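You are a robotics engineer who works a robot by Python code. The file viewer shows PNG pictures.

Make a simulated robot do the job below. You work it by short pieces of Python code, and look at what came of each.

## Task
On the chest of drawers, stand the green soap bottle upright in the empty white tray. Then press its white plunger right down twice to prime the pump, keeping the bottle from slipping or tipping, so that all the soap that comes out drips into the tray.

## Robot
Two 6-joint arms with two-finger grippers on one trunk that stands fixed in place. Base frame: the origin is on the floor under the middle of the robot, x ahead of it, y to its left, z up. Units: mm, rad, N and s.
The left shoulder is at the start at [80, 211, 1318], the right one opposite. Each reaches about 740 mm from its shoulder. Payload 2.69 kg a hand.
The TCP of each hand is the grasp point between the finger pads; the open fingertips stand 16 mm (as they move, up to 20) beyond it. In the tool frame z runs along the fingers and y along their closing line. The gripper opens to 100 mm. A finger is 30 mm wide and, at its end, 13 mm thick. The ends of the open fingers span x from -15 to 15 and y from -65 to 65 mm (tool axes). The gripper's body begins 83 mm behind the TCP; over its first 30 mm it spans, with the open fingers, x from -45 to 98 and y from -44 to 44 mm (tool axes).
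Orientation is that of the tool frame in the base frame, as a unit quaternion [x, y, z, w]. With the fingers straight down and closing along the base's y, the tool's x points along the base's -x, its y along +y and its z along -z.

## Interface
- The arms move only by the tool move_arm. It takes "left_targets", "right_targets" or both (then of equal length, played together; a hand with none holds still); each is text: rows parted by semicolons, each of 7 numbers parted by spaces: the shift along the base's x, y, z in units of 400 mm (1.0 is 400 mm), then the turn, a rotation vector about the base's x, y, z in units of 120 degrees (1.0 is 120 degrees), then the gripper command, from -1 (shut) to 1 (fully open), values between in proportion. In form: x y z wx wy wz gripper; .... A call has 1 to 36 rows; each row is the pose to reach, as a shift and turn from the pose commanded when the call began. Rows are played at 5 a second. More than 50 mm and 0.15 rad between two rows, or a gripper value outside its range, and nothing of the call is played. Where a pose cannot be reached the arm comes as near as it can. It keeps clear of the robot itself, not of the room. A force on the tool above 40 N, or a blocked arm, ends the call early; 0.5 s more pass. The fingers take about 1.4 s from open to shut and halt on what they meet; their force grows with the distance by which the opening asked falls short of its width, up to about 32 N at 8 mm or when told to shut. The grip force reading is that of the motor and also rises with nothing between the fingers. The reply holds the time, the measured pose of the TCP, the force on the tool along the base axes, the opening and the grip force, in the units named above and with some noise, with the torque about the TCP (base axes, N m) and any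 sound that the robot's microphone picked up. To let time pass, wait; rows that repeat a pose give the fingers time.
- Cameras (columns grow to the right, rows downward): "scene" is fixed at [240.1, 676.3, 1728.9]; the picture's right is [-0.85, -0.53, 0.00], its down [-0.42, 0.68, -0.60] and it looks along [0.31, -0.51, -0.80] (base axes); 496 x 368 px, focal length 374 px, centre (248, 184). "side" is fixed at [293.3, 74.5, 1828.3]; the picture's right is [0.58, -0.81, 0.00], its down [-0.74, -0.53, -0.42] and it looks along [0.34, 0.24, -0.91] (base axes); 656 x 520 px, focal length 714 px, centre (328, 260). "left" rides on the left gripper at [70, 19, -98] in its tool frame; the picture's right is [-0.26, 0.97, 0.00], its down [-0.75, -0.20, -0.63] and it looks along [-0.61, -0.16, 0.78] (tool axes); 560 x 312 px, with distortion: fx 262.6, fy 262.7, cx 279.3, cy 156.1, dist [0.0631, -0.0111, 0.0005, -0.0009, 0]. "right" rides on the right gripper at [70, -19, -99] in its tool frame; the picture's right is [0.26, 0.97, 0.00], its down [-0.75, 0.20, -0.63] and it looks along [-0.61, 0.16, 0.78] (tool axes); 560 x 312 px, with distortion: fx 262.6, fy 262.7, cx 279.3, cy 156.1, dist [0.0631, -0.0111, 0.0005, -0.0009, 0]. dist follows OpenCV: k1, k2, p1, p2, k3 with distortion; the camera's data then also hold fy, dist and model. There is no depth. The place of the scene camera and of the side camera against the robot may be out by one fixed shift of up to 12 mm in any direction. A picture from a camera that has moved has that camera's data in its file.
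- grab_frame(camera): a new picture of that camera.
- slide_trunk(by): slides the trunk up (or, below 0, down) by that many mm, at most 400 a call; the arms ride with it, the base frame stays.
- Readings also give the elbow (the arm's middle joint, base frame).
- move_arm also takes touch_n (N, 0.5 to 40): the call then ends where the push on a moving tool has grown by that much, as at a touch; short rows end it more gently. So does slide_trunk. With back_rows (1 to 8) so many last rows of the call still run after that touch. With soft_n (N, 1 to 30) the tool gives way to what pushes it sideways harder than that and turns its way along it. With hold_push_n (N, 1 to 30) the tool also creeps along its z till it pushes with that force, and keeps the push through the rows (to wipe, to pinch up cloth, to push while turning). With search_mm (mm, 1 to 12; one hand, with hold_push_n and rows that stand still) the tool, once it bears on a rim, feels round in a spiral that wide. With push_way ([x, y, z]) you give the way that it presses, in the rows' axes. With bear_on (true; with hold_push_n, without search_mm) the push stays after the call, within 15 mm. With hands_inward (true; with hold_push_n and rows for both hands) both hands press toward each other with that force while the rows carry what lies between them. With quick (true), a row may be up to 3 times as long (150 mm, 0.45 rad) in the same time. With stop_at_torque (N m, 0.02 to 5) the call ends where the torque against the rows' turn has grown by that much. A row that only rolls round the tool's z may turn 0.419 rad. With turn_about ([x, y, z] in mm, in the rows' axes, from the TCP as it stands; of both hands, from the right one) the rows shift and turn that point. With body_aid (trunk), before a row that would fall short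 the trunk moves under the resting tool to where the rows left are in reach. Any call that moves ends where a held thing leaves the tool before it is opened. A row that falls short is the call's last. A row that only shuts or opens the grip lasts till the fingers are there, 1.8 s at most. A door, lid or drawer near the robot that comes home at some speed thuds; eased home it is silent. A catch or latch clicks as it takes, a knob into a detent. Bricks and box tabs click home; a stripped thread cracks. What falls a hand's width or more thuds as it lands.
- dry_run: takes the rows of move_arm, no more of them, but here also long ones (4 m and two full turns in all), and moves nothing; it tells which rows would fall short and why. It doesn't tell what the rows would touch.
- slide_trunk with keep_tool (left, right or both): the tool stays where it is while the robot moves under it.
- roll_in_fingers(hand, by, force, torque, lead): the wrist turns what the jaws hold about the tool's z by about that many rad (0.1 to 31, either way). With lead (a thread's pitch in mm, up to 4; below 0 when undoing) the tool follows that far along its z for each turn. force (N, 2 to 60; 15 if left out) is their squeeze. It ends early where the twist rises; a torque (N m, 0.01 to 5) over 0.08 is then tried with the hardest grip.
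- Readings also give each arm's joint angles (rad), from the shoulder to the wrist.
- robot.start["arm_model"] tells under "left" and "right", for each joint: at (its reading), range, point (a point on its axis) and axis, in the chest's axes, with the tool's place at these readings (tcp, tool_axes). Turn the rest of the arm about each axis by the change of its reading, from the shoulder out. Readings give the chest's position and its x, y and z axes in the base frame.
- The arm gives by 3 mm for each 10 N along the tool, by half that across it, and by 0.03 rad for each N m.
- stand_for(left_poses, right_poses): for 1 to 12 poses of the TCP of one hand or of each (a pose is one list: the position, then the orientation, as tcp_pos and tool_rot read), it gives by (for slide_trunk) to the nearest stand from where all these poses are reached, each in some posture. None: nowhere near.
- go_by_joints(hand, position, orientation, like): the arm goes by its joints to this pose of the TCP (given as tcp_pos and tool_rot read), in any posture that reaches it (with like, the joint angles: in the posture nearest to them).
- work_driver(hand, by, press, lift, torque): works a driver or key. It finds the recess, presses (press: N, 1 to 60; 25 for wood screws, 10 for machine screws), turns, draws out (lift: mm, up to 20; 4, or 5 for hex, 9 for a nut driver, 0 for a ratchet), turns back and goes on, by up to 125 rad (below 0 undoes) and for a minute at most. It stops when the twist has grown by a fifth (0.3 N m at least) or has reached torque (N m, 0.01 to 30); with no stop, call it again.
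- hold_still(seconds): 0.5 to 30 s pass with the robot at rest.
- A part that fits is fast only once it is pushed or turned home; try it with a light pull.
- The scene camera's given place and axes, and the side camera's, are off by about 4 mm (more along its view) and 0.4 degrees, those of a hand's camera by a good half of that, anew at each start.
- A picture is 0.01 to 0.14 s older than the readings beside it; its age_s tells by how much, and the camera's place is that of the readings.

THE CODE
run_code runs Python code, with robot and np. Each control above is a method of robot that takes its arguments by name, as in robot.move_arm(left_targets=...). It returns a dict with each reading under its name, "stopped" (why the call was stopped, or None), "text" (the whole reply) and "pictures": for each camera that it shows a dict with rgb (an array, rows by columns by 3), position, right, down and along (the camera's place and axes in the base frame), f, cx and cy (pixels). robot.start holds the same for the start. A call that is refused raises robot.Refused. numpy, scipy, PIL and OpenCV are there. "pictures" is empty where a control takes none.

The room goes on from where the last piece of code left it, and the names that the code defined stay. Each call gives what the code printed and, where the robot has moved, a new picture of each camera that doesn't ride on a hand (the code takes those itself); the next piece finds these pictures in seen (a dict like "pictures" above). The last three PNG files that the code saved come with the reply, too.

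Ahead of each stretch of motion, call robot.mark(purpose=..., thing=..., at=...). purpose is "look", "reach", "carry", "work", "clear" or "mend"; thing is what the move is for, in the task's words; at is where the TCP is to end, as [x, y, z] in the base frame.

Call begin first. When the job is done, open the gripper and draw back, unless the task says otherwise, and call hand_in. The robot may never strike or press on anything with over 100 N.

Request:
begin()

```text
The code runs in /workdir/runs/start0.
time: 0.0
left_tcp_pos: [198.3, 255.3, 1301.1]
left_tool_rot: [0.0, 1.0, 0.0, 0.0]
left_contact_force: [0.4, 0.4, 0.3]
left_wrist_torque: [0.01, 0.03, 0.0]
left_opening: 100.3
left_finger_force: 0.0
left_joint angles: [0.567, 2.199, 0.0, 2.34, -0.73, 1.564, -2.382]
left_elbow: [54.7, 443.3, 1485.3]
right_tcp_pos: [525.7, 33.3, 1300.8]
right_tool_rot: [0.0, 1.0, 0.0, 0.0]
right_contact_force: [-0.3, -0.5, 0.9]
right_wrist_torque: [0.03, 0.0, -0.01]
right_opening: 100.3
right_finger_force: 0.1
right_joint angles: [1.901, 0.049, 0.0, 0.229, -2.73, 2.011, -2.704]
right_elbow: [344.2, -104.8, 1427.1]
trunk travel left (down, up): [-873.0, 67.0]
chest position: [0.5, 0.7, 1314.6]
chest axes: [[1.0, 0.0, -0.0001], [0.0, 1.0, -0.0002], [0.0001, 0.0002, 1.0]]
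at 0 s; pictures: scene, side
```

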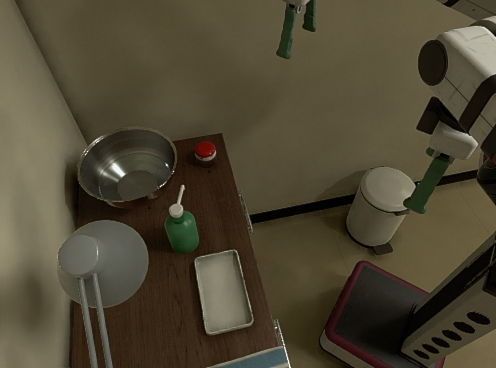

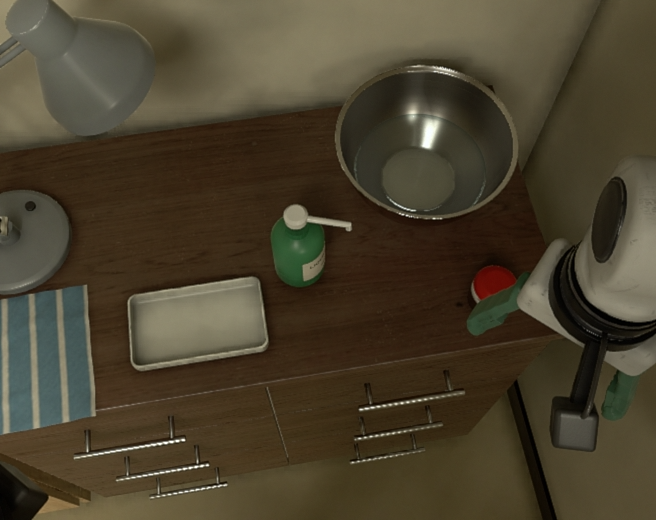

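```python
from PIL import Image
import cv2, json
s=robot.start
print(s.keys())
for k,p in s['pictures'].items():
    print(k,{a:(b if a!='rgb' else b.shape) for a,b in p.items()})
print(json.dumps(s['arm_model'],default=lambda o:o.tolist()))
def save(p,name,box=None,sc=3):
    im=Image.fromarray(np.asarray(p['rgb']).astype(np.uint8))
    if box: im=im.crop(box)
    im=im.resize((int(im.width*sc),int(im.height*sc)),Image.BICUBIC)
    im.save(name)
save(s['pictures']['side'],'a.png',(110,180,390,390),4)
save(s['pictures']['scene'],'b.png',(130,160,290,350),5)
```

```text
dict_keys(['stopped', 'text', 'time', 'left_tcp_pos', 'left_tool_rot', 'left_contact_force', 'left_wrist_torque', 'left_opening', 'left_finger_force', 'left_joint angles', 'left_elbow', 'right_tcp_pos', 'right_tool_rot', 'right_contact_force', 'right_wrist_torque', 'right_opening', 'right_finger_force', 'right_joint angles', 'right_elbow', 'trunk travel left (down, up)', 'chest position', 'chest axes', 'pictures', 'arm_model'])
scene {'position': array([ 240.1,  676.3, 1728.9]), 'right': array([-0.8498, -0.5271,  0.    ]), 'down': array([-0.423 ,  0.6819, -0.5967]), 'along': array([ 0.3145, -0.507 , -0.8025]), 'f': 374.1, 'cx': 248.0, 'cy': 184.0, 'age_s': 0.038, 'rgb': (368, 496, 3)}
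right {'position': array([ 456.4,   15.5, 1398.6]), 'right': array([-0.2575,  0.9663, -0.0011]), 'down': array([0.7511, 0.2009, 0.6288]), 'along': array([ 0.6079,  0.161 , -0.7775]), 'f': 262.6, 'cx': 279.3, 'cy': 156.1, 'fy': 262.7, 'dist': array([ 0.0631, -0.0111,  0.0005, -0.0009,  0.    ]), 'model': 'radial', 'age_s': 0.027, 'rgb': (312, 560, 3)}
left {'position': array([ 127.2,  271.5, 1401.1]), 'right': array([ 2.572e-01,  9.664e-01, -6.000e-04]), 'down': array([ 0.7504, -0.1993,  0.6302]), 'along': array([ 0.6089, -0.1625, -0.7764]), 'f': 262.6, 'cx': 279.3, 'cy': 156.1, 'fy': 262.7, 'dist': array([ 0.0631, -0.0111,  0.0005, -0.0009,  0.    ]), 'model': 'radial', 'age_s': 0.046, 'rgb': (312, 560, 3)}
side {'position': array([ 293.3,   74.5, 1828.3]), 'right': array([ 0.5801, -0.8145,  0.    ]), 'down': array([-0.7387, -0.5261, -0.4214]), 'along': array([ 0.3432,  0.2445, -0.9069]), 'f': 714.3, 'cx': 328.0, 'cy': 260.0, 'age_s': 0.019, 'rgb': (520, 656, 3)}
{"left": {"at": [0.56793, 2.19929, 0.0, 2.34084, -0.73025, 1.56399, -2.38325], "range": [[-1.15192, 2.96706], [-0.40143, 2.56563], [0.0, 0.0], [0.03491, 2.51327], [-2.86234, 2.86234], [-2.00713, 2.00713], [-3.00197, 3.00197]], "point": [[69.8, 147.8, 0.1], [80.0, 211.2, 3.0], [65.1, 282.2, 49.5], [53.3, 443.7, 172.3], [120.7, 405.2, 192.3], [197.8, 253.8, 191.3], [197.8, 253.8, 136.3]], "axis": [[0.0, -0.9553, -0.2957], [0.8429, -0.159, 0.514], [0.0, 0.0, 0.0], [0.5092, 0.5441, -0.6668], [-0.726, 0.6877, 0.0067], [0.6877, 0.726, 0.0002], [-0.0002, -0.0001, 1.0]], "slides": [false, false, false, false, false, false, false], "tcp": [197.8, 253.8, -13.7], "tool_axes": [[-1.0, -0.0001, -0.0002], [-0.0001, 1.0, 0.0001], [0.0002, 0.0001, -1.0]]}, "right": {"at": [1.89979, 0.04974, 0.0, 0.22899, -2.72917, 2.00992, -2.70334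], "range": [[-1.15192, 2.96706], [-0.40143, 2.56563], [0.0, 0.0], [0.03491, 2.51327], [-2.86234, 2.86234], [-2.00713, 2.00713], [-3.00197, 3.00197]], "point": [[69.8, -148.2, 0.0], [87.8, -205.0, 24.0], [166.9, -176.6, 43.5], [342.6, -102.7, 114.0], [418.7, -79.2, 123.2], [525.8, 33.8, 191.2], [525.8, 33.8, 136.2]], "axis": [[0.0, -0.9554, 0.2954], [0.3233, -0.2795, -0.9041], [0.0, 0.0, 0.0], [0.2343, -0.902, 0.3627], [0.8196, 0.3839, 0.4253], [-0.4243, 0.9055, 0.0001], [0.0001, 0.0002, -1.0]], "slides": [false, false, false, false, false, false, false], "tcp": [525.8, 33.8, -13.8], "tool_axes": [[-1.0, 0.0, -0.0001], [0.0, 1.0, 0.0002], [0.0001, 0.0002, -1.0]]}}
at 0 s; pictures: a.png, b.png
```

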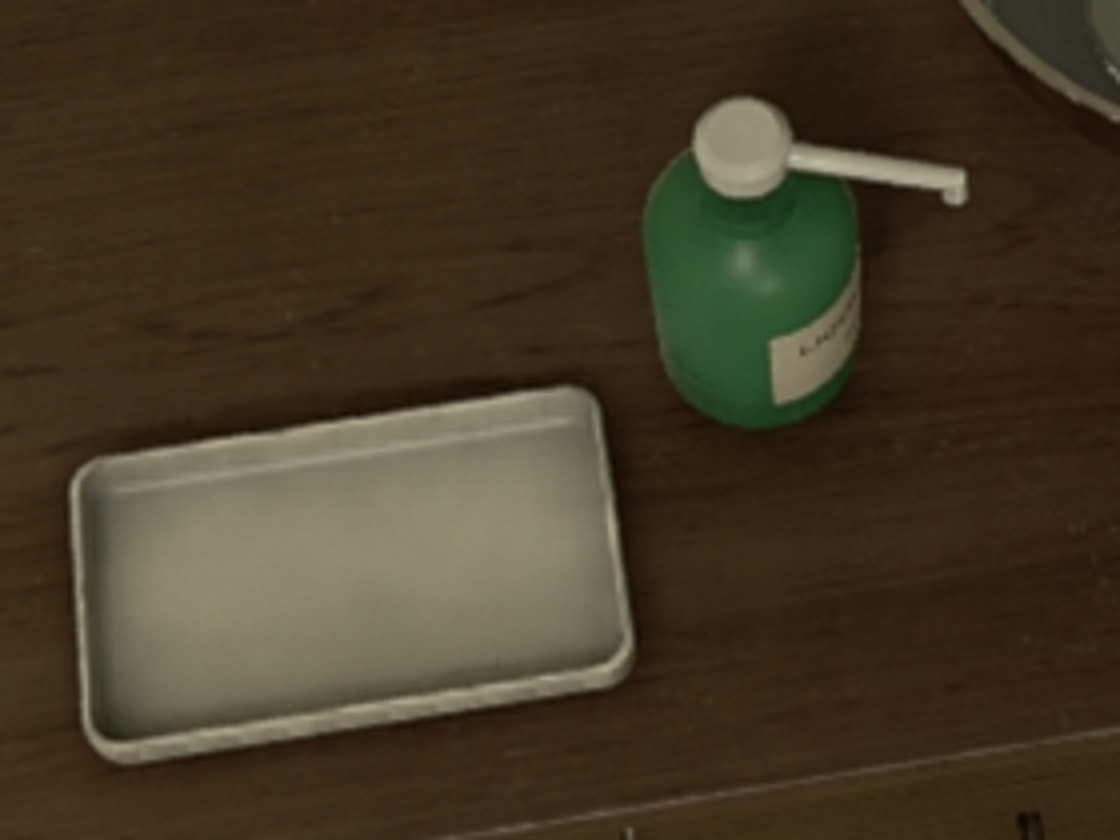

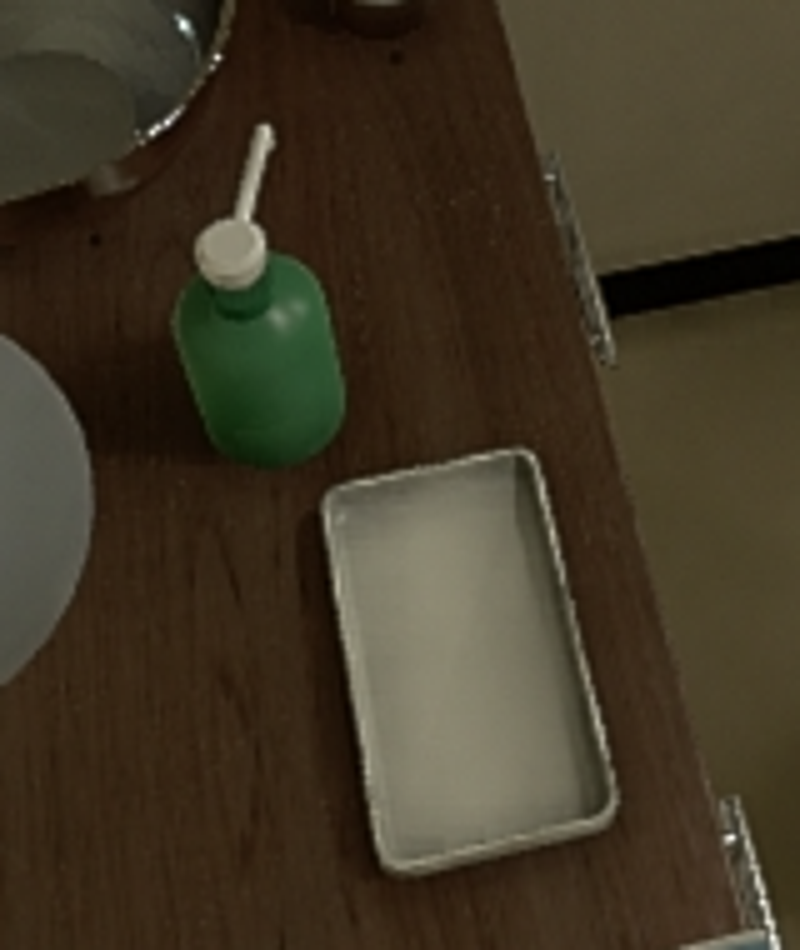

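```python
P0=s['pictures']
def ray(p,u,v):
    if 'dist' in p:
        K=np.array([[p['f'],0,p['cx']],[0,p['fy'],p['cy']],[0,0,1]])
        x,y=cv2.undistortPoints(np.array([[[u,v]]],float),K,np.array(p['dist']))[0,0]
    else:
        x=(u-p['cx'])/p['f'];y=(v-p['cy'])/p['f']
    d=np.array(p['along'])+x*np.array(p['right'])+y*np.array(p['down'])
    return np.array(p['position'],float),d/np.linalg.norm(d)
def proj(p,X):
    X=np.atleast_2d(np.array(X,float))-np.array(p['position'])
    C=np.stack([X@p['right'],X@p['down'],X@p['along']],1)
    if 'dist' in p:
        K=np.array([[p['f'],0,p['cx']],[0,p['fy'],p['cy']],[0,0,1]])
        return cv2.projectPoints(C,np.zeros(3),np.zeros(3),K,np.array(p['dist']))[0][:,0]
    return np.stack([C[:,0]/C[:,2]*p['f']+p['cx'],C[:,1]/C[:,2]*p['f']+p['cy']],1)
def tri(*rays):
    A=np.zeros((3,3));b=np.zeros(3)
    for o,d in rays:
        M=np.eye(3)-np.outer(d,d);A+=M;b+=M@o
    X=np.linalg.solve(A,b)
    return X.round(1),[round(float(np.linalg.norm(np.cross(X-o,d))),1) for o,d in rays]
def onz(p,u,v,z):
    o,d=ray(p,u,v);return o+d*(z-o[2])/d[2]
sa=lambda u,v:(110+u/4-.5,180+v/4-.5)
sb=lambda u,v:(130+u/5-.5,160+v/5-.5)
pts={'cap':((741,135),(229,242)),'tip':((958,178),(265,130)),
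'tray far right':((590,392),(328,493)),'tray near right':((626,655),(532,452)),'tray near left':((98,745),(614,817)),'tray far left':((80,467),(385,865))}
for k,(a,b) in pts.items():
    print(k,tri(ray(P0['side'],*sa(*a)),ray(P0['scene'],*sb(*b))))
print('corner',tri(ray(P0['side'],557,335),ray(P0['scene'],221,134)))
print('red',tri(ray(P0['side'],494,283),ray(P0['scene'],204.5,148.5)))
print('lamp top',tri(ray(P0['side'],30,14),ray(P0['scene'],77,254)))
save(P0['left'],'a.png',None,2)
save(P0['right'],'b.png',None,2)
save(P0['scene'],'c.png',None,2.5)
```

```text
cap (array([ 629.2,  368.1, 1011.5]), [2.5, 2.5])
tip (array([ 660.5,  304.1, 1002.2]), [3.2, 3.2])
tray far right (array([569.3, 399.7, 872.3]), [2.6, 2.6])
tray near right (array([496.2, 327.6, 872.9]), [3.7, 3.7])
tray near left (array([366.5, 458.1, 868.6]), [2.3, 2.3])
tray far left (array([439.9, 530.3, 874.8]), [1.8, 1.8])
corner (array([757.7,   1.6, 857.5]), [3.2, 3.2])
red (array([744.7, 112.3, 905.6]), [3.5, 3.5])
lamp top (array([ 540.4,  610.5, 1293.2]), [2.5, 2.5])
at 0 s; pictures: a.png, b.png, c.png
```

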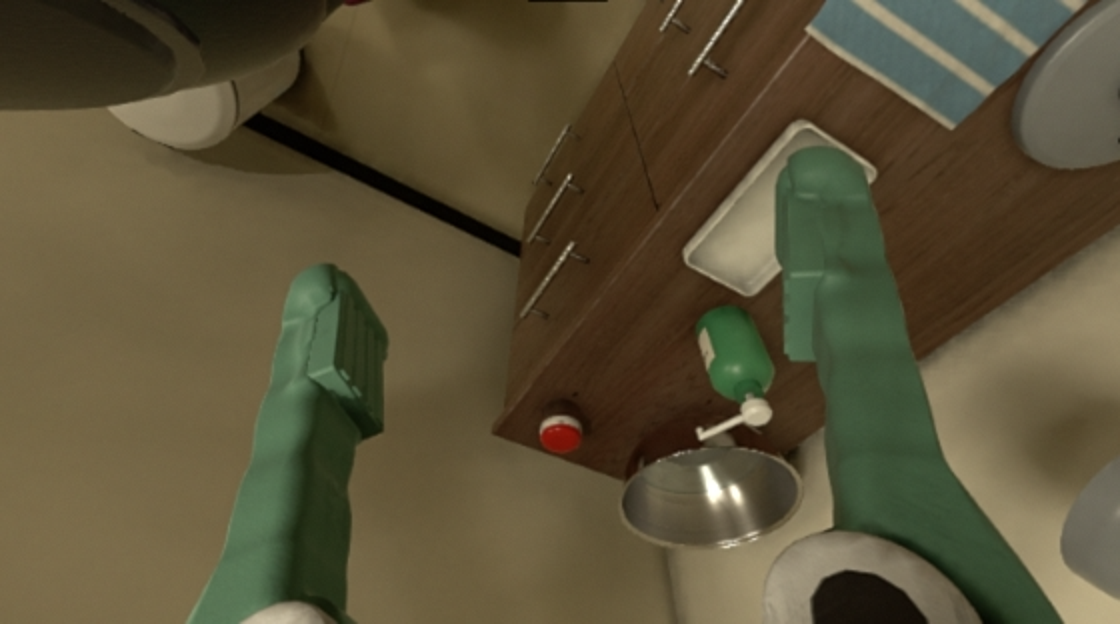

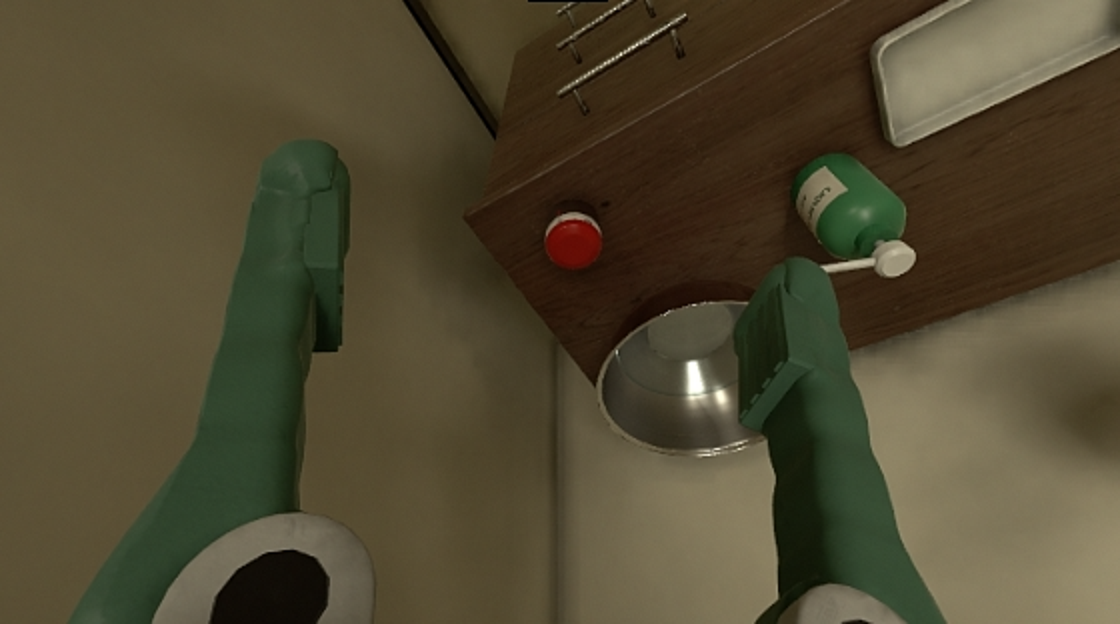

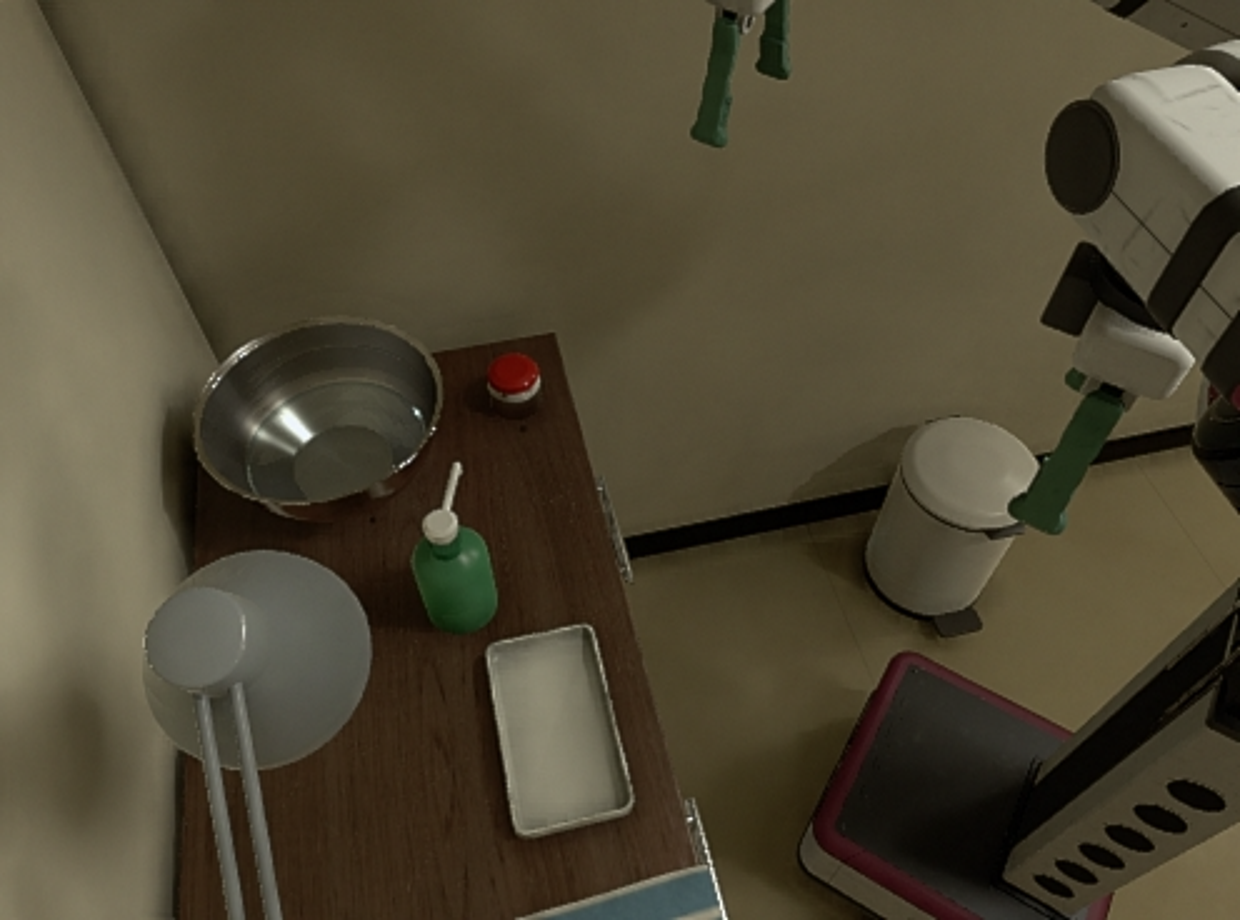

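```python
def grab(cam,n=5):
    ps=[robot.grab_frame(camera=cam)['pictures'][cam] for i in range(n)]
    p=dict(ps[-1]);p['rgb']=np.mean([q['rgb'] for q in ps],0)
    for k in ['position','right','down','along']: p[k]=np.mean([q[k] for q in ps],0)
    return p
A0={c:grab(c) for c in ['scene','side','left','right']}
def saveg(p,name,box=None,sc=3,g=0.7,pts=None):
    a=(np.clip(np.asarray(p['rgb'],float)/255,0,1)**g*255).astype(np.float32)
    if box is None: box=(0,0,a.shape[1],a.shape[0])
    a=a[box[1]:box[3],box[0]:box[2]]
    a=np.clip(cv2.resize(a,None,fx=sc,fy=sc,interpolation=cv2.INTER_CUBIC),0,255).astype(np.uint8)
    if pts is not None:
        for u,v in proj(p,pts):
            if abs(u)<5000 and abs(v)<5000: cv2.circle(a,(int(round((u+.5-box[0])*sc)),int(round((v+.5-box[1])*sc))),1,(255,0,0),-1)
    Image.fromarray(a).save(name)
saveg(A0['left'],'a.png',(330,140,410,225),11)
saveg(A0['right'],'b.png',(385,60,475,150),11)
saveg(A0['side'],'c.png',(262,195,362,295),10)
for c in ['left','right']: print(A0[c]['position'],A0[c]['along'])
```

```text
[ 127.2  271.5 1401.1] [ 0.6089 -0.1625 -0.7764]
[ 456.4   15.5 1398.6] [ 0.6079  0.161  -0.7775]
at 0 s; pictures: a.png, b.png, c.png
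```

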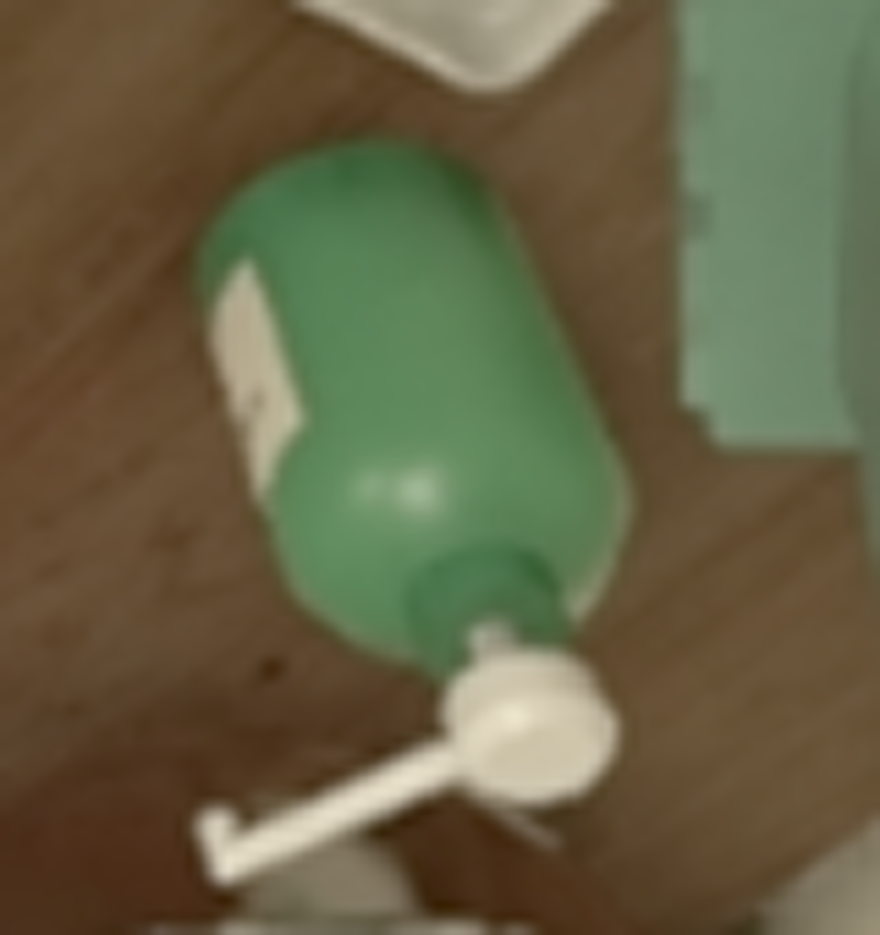

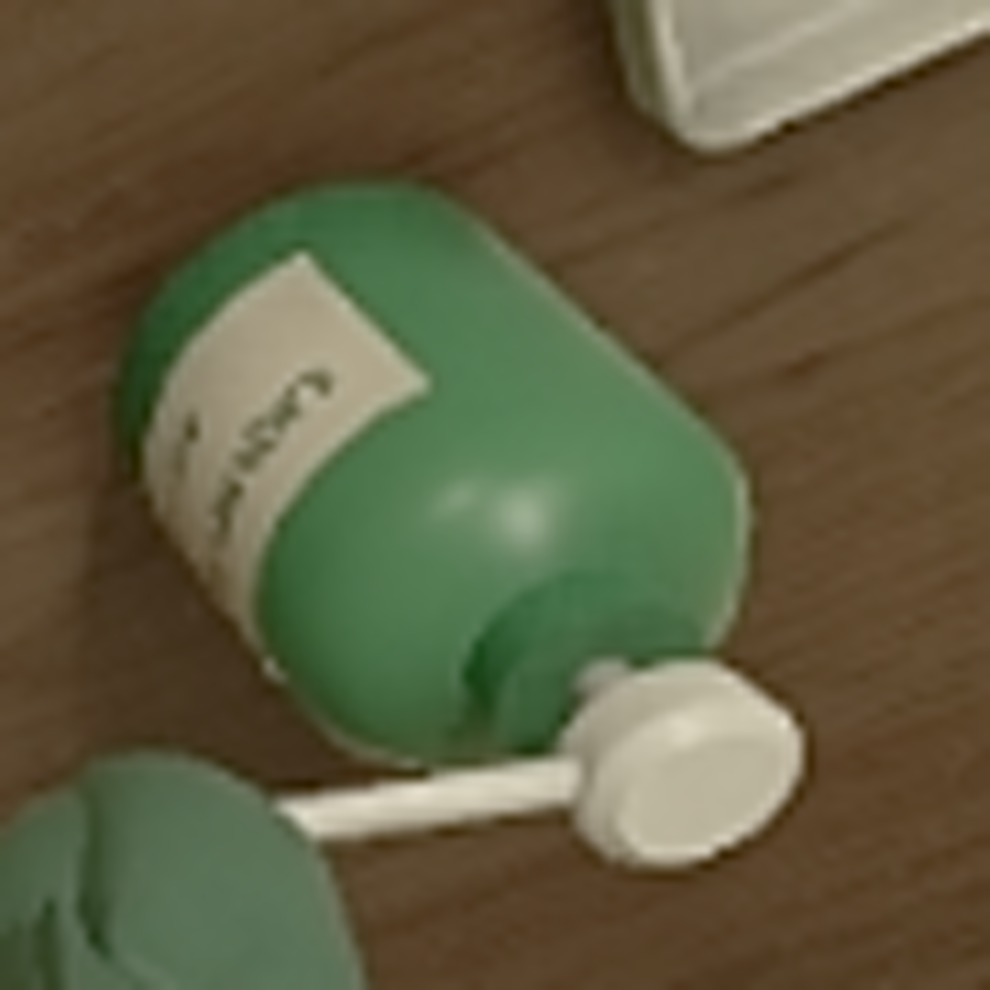

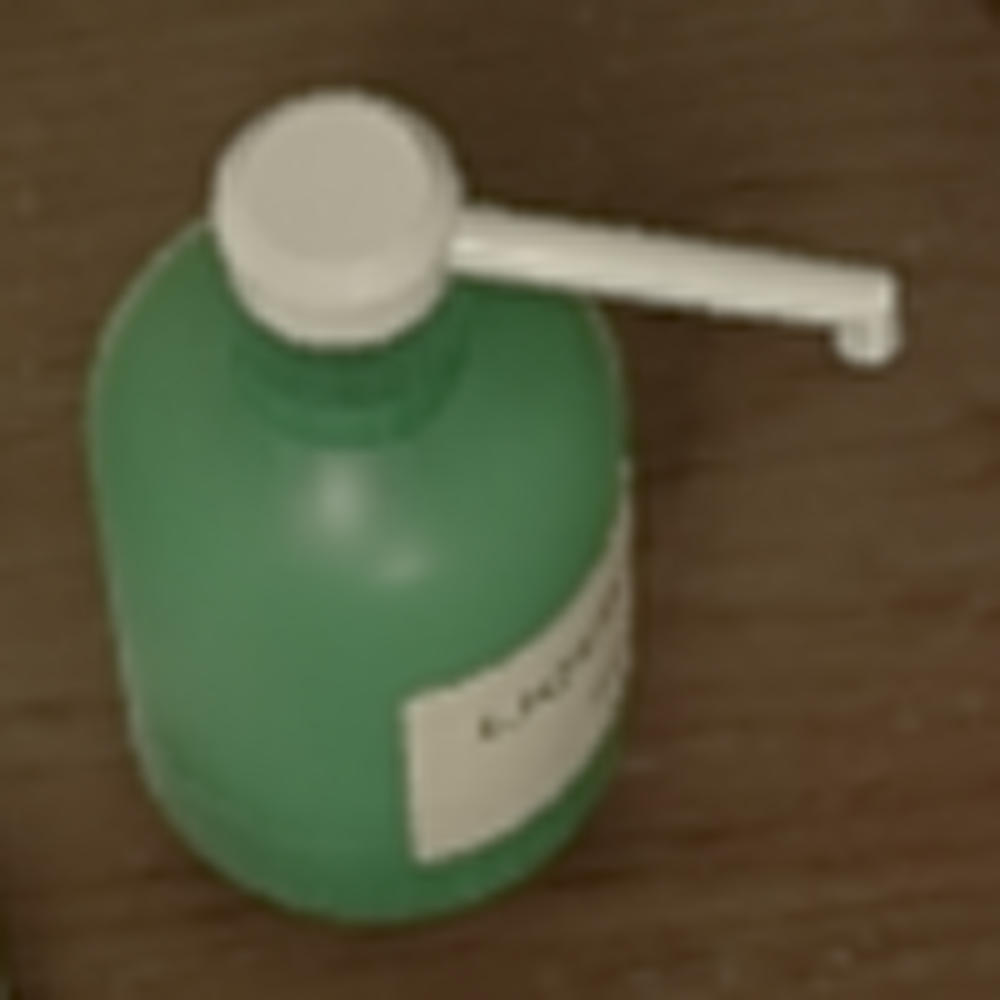

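```python
def cr(box,sc): return lambda u,v:(box[0]+u/sc-.5,box[1]+v/sc-.5)
cl=cr((330,140),11);cR=cr((385,60),11);cs=cr((262,195),10);f2=cr((0,0),2);f25=cr((0,0),2.5)
obs={
'cap':dict(left=cl(540,750),right=cR(702,788),side=cs(337,180),scene=sb(229,240)),
'tip':dict(left=cl(220,868),side=cs(890,297),scene=sb(265,128)),
'noz':dict(left=cl(214,822),side=cs(868,340)),
'lab_top':dict(left=cl(306,420),right=cR(432,384),side=cs(403,698)),
'lab_bot':dict(left=cl(250,255),right=cR(302,252),side=cs(417,866)),
'corner':dict(left=f2(492,432),right=f2(464,217),scene=f25(555,333)),
'red':dict(left=f2(561,438),right=f2(573,245),scene=f25(513,372),side=(494,283)),
'tFR':dict(left=cl(487,88),right=cR(708,148),side=sa(590,392),scene=sb(328,493)),
'tNR':dict(left=f2(685,257),right=f2(874,47),side=sa(626,655),scene=sb(532,452)),
'tNL':dict(left=f2(802,122),side=sa(98,745),scene=sb(614,817)),
'tFL':dict(left=f2(876,173),side=sa(80,467),scene=sb(385,865)),
}
for k,o in obs.items():
    print(k,tri(*[ray(A0[c],*uv) for c,uv in o.items()]), 'hands', tri(*[ray(A0[c],*o[c]) for c in ['left','right']]) if 'right' in o else '')
from scipy.optimize import least_squares
from scipy.spatial.transform import Rotation as R
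cams=['scene','side','left','right']
def adj(p,x):
    q=dict(p);q['position']=np.array(p['position'])+x[:3];r=R.from_rotvec(x[3:6])
    for k in ['right','down','along']: q[k]=r.apply(p[k])
    return q
keys=list(obs)
X0=np.array([tri(*[ray(A0[c],*uv) for c,uv in obs[k].items()])[0] for k in keys])
def mk(x):
    sh=x[24:27]
    return {c:adj(A0[c],x[6*i:6*i+6]+(np.r_[sh,0,0,0] if i<2 else 0)) for i,c in enumerate(cams)}
def res(x):
    C=mk(x);X=x[27:].reshape(-1,3);r=[]
    for k,Xk in zip(keys,X):
        for c,uv in obs[k].items(): r+=list((proj(C[c],Xk)[0]-uv)/(0.9 if k[0]=='t' else 0.45))
    for i in range(4):
        f=1 if i<2 else .55
        r+=list(x[6*i:6*i+3]/(3*f))+list(x[6*i+3:6*i+6]/(np.radians(.3)*f))
    r+=list(x[24:27]/6)
    return np.array(r)
o=least_squares(res,np.r_[np.zeros(27),X0.ravel()],x_scale='jac')
print(o.cost,o.x[:24].reshape(4,6).round(4),o.x[24:27])
C0=mk(o.x);camx=o.x[:27].copy()
for k,X in zip(keys,o.x[27:].reshape(-1,3)): print(k,X.round(1))
PT=dict(zip(keys,o.x[27:].reshape(-1,3)))
```

```text
cap (array([ 631.2,  366.7, 1010.9]), [2.2, 2.5, 2.9, 3.4]) hands (array([ 632. ,  365.8, 1010.9]), [2.0, 2.0])
tip (array([ 660.9,  302.2, 1005.4]), [2.6, 2.4, 4.8]) hands 
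noz (array([660. , 302.7, 997.4]), [0.6, 0.6]) hands 
lab_top (array([606.6, 339.9, 932.7]), [1.9, 2.6, 1.8]) hands (array([607.1, 339.1, 932.6]), [2.1, 2.1])
lab_bot (array([606.5, 339.5, 876.4]), [1.9, 2.3, 1.9]) hands (array([607.6, 339. , 875.8]), [1.9, 1.9])
corner (array([773.3, -15.3, 848.2]), [2.1, 2.2, 4.1]) hands (array([774.6, -15.9, 849.9]), [0.3, 0.3])
red (array([745.5, 109.7, 905.8]), [2.3, 2.6, 4.4, 4.1]) hands (array([745.7, 107.8, 907.1]), [1.2, 1.2])
tFR (array([570.9, 398.2, 873.7]), [3.5, 1.4, 1.6, 4.7]) hands (array([571.7, 395.6, 876.7]), [0.5, 0.5])
tNR (array([499.2, 326. , 865.7]), [2.6, 4.3, 4.5, 4.9]) hands (array([502. , 326.1, 861.8]), [2.8, 2.8])
tNL (array([367.4, 457.1, 869.8]), [2.8, 1.5, 3.6]) hands 
tFL (array([440.6, 529.3, 875.5]), [2.4, 1.3, 2.8]) hands 
13.64446438451126 [[ 1.2340e+00  3.8890e-01  3.0290e-01 -0.0000e+00 -3.9000e-03  1.5000e-03]
 [-1.3857e+00 -2.6580e-01 -2.3860e-01 -1.8000e-03 -9.0000e-04 -3.4000e-03]
 [-1.6520e-01 -4.5230e-01 -1.2296e+00  1.0000e-04  2.2000e-03  1.5000e-03]
 [ 2.1110e-01  4.1510e-01  1.2101e+00  1.3000e-03  6.0000e-04 -8.0000e-04]] [-0.60689061  0.49216323  0.25761496]
cap [ 633.   367.2 1009.4]
tip [ 665.4  301.5 1000.3]
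noz [662.2 302.3 992. ]
lab_top [606.5 339.8 931.1]
lab_bot [606.2 339.3 874.7]
corner [777.9 -15.7 844.4]
red [749.  109.5 902.3]
tFR [572.2 398.4 872.4]
tNR [501.  326.9 863.3]
tNL [369.3 457.4 865.1]
tFL [443.  530.2 870.3]
at 0 s; pictures: none, as the robot has not moved
```

```python
def circ(c,r,z,n=70):
    t=np.linspace(0,2*np.pi,n,endpoint=False);return np.c_[c[0]+r*np.cos(t),c[1]+r*np.sin(t),np.full(n,z)]
bc=np.array([632.5,367])
M=np.vstack([circ(bc,36.5,850),circ(bc,36.5,945),circ(bc,15,967),circ(bc,15,1007),circ(bc,15,997)])
saveg(C0['left'],'a.png',(330,140,410,225),11,pts=M)
saveg(C0['right'],'b.png',(385,60,475,150),11,pts=M)
saveg(C0['side'],'c.png',(262,195,362,295),10,pts=M)
```

```text
at 0 s; pictures: a.png, b.png, c.png
```

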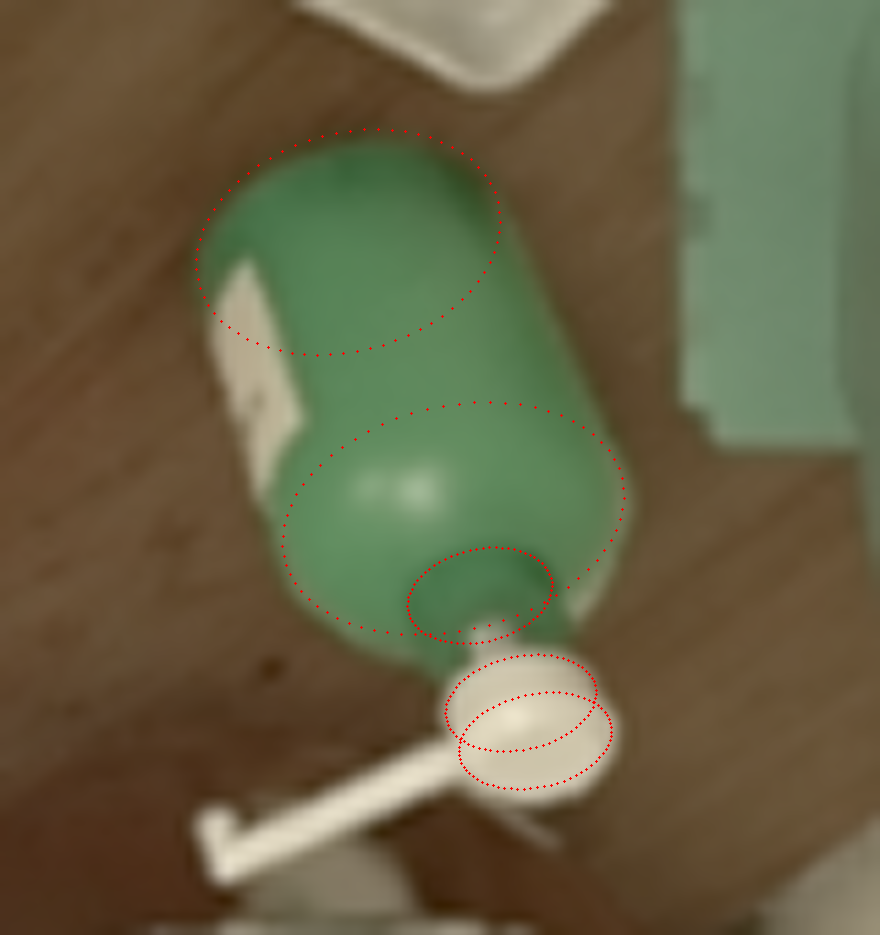

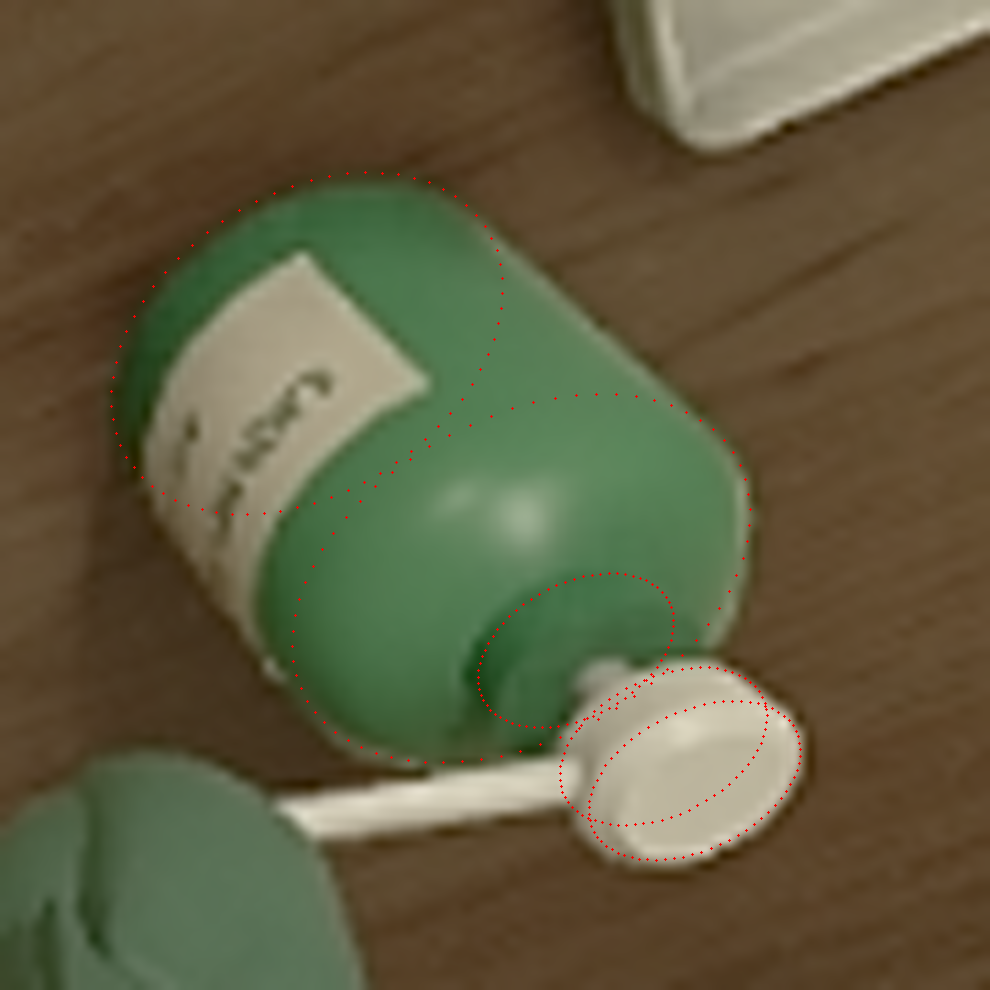

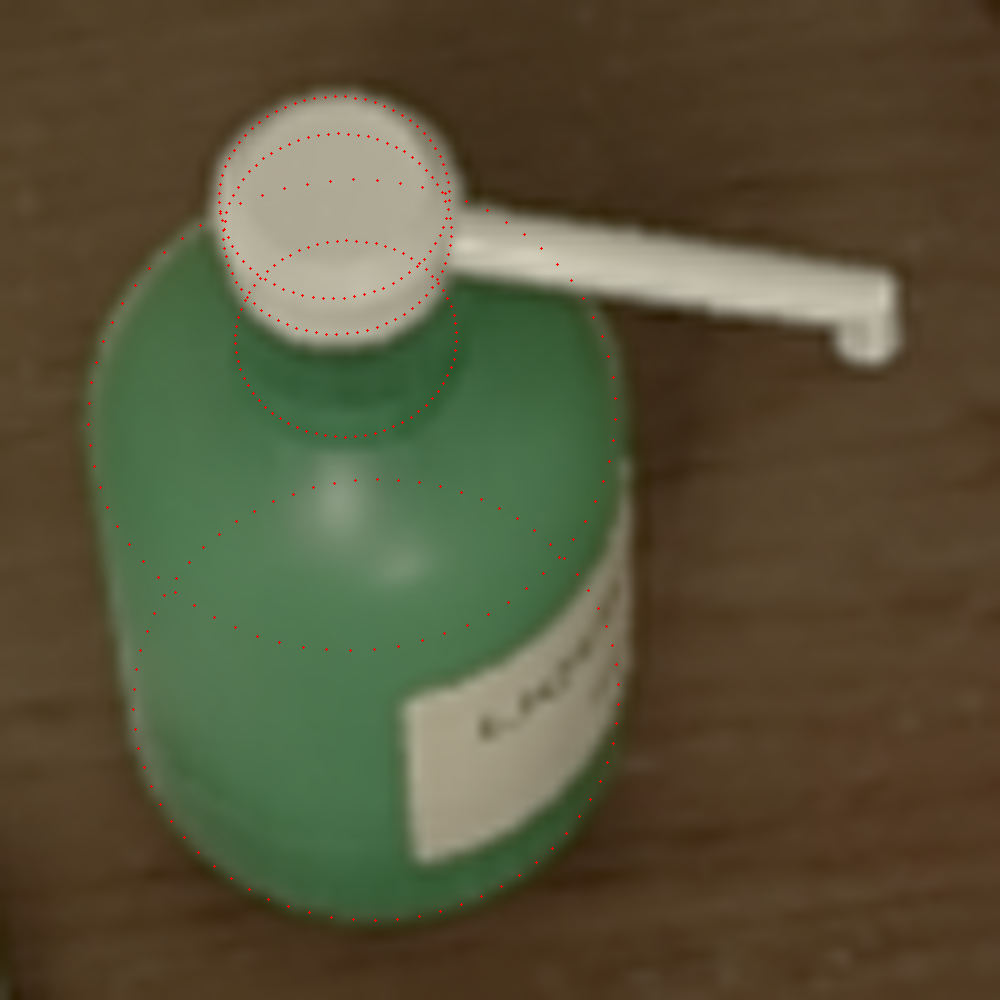

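```python
def rrect(c,ang,L,W,r,z,n=200):
    e=np.array([np.cos(ang),np.sin(ang)]);f=np.array([-e[1],e[0]]);out=[]
    for k,(sx,sy) in enumerate([(1,1),(-1,1),(-1,-1),(1,-1)]):
        for t in np.linspace(k*np.pi/2,(k+1)*np.pi/2,6):
            out.append([sx*(L/2-r)+r*np.cos(t),sy*(W/2-r)+r*np.sin(t)])
    out=np.array(out+out[:1]);d=np.r_[0,np.cumsum(np.linalg.norm(np.diff(out,axis=0),axis=1))];t=np.linspace(0,d[-1],n)
    a=np.interp(t,d,out[:,0]);b=np.interp(t,d,out[:,1])
    return np.c_[np.array(c)+a[:,None]*e+b[:,None]*f,np.full(n,z)]
tc=np.array([470.5,428.5]);ta=np.radians(-45)
M=np.vstack([rrect(tc,ta,190,107,12,870),rrect(tc,ta,180,97,9,851)])
saveg(C0['side'],'a.png',(115,265,280,380),7,pts=M)
saveg(C0['scene'],'b.png',(180,240,270,345),9,pts=M)
saveg(C0['right'],'c.png',(425,0,560,85),8,pts=M)
def ori(az,pitch,roll=0):
    # pitch: degrees below level; roll 0 = camera under/behind
    return R.from_euler('z',az,degrees=True)*R.from_euler('y',-(90-pitch),degrees=True)*R.from_quat([0,1,0,0])*R.from_euler('z',roll,degrees=True)
def pose(p,r): return [float(x) for x in list(p)+list(r.as_quat())]
for pos in [(446,453),(470,428),(502,396)]:
  for az,pt,z in [(56,0,915),(56,0,1025),(56,15,1025),(70,0,1025),(56,90,1030)]:
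    try: r=robot.stand_for(right_poses=[pose([*pos,z],ori(az,pt,180))]);print('R',pos,az,pt,z,r['text'][:150])
    except Exception as e: print(e)
r=robot.stand_for(left_poses=[pose([632,367,918],ori(15,42)),pose([632,367,970],ori(15,42)),pose([446,453,918],ori(36,42)),pose([446,453,1060],ori(36,90)),pose([446,453,1005],ori(36,90))]);print(r)
print('shade',tri(ray(C0['side'],97,80),ray(C0['scene'],103,263)))
print('lamp base',onz(C0['side'],10,240,865))
```

```text
R (446, 453) 56 0 915 by: None
R (446, 453) 56 0 1025 by: None
R (446, 453) 56 15 1025 by: None
R (446, 453) 70 0 1025 by: None
R (446, 453) 56 90 1030 by: None
R (470, 428) 56 0 915 by: None
R (470, 428) 56 0 1025 by: None
R (470, 428) 56 15 1025 by: None
R (470, 428) 70 0 1025 by: None
R (470, 428) 56 90 1030 by: None
R (502, 396) 56 0 915 by: None
R (502, 396) 56 0 1025 by: None
R (502, 396) 56 15 1025 by: None
R (502, 396) 70 0 1025 by: None
R (502, 396) 56 90 1030 by: None
{'stopped': None, 'text': 'by: 0.0', 'by': 0.0, 'pictures': {}}
shade (array([ 567.1,  584.8, 1187.6]), [0.3, 0.3])
lamp base [407.96745536 741.11953649 865.        ]
at 0 s; pictures: scene, side, a.png, b.png, c.png
```

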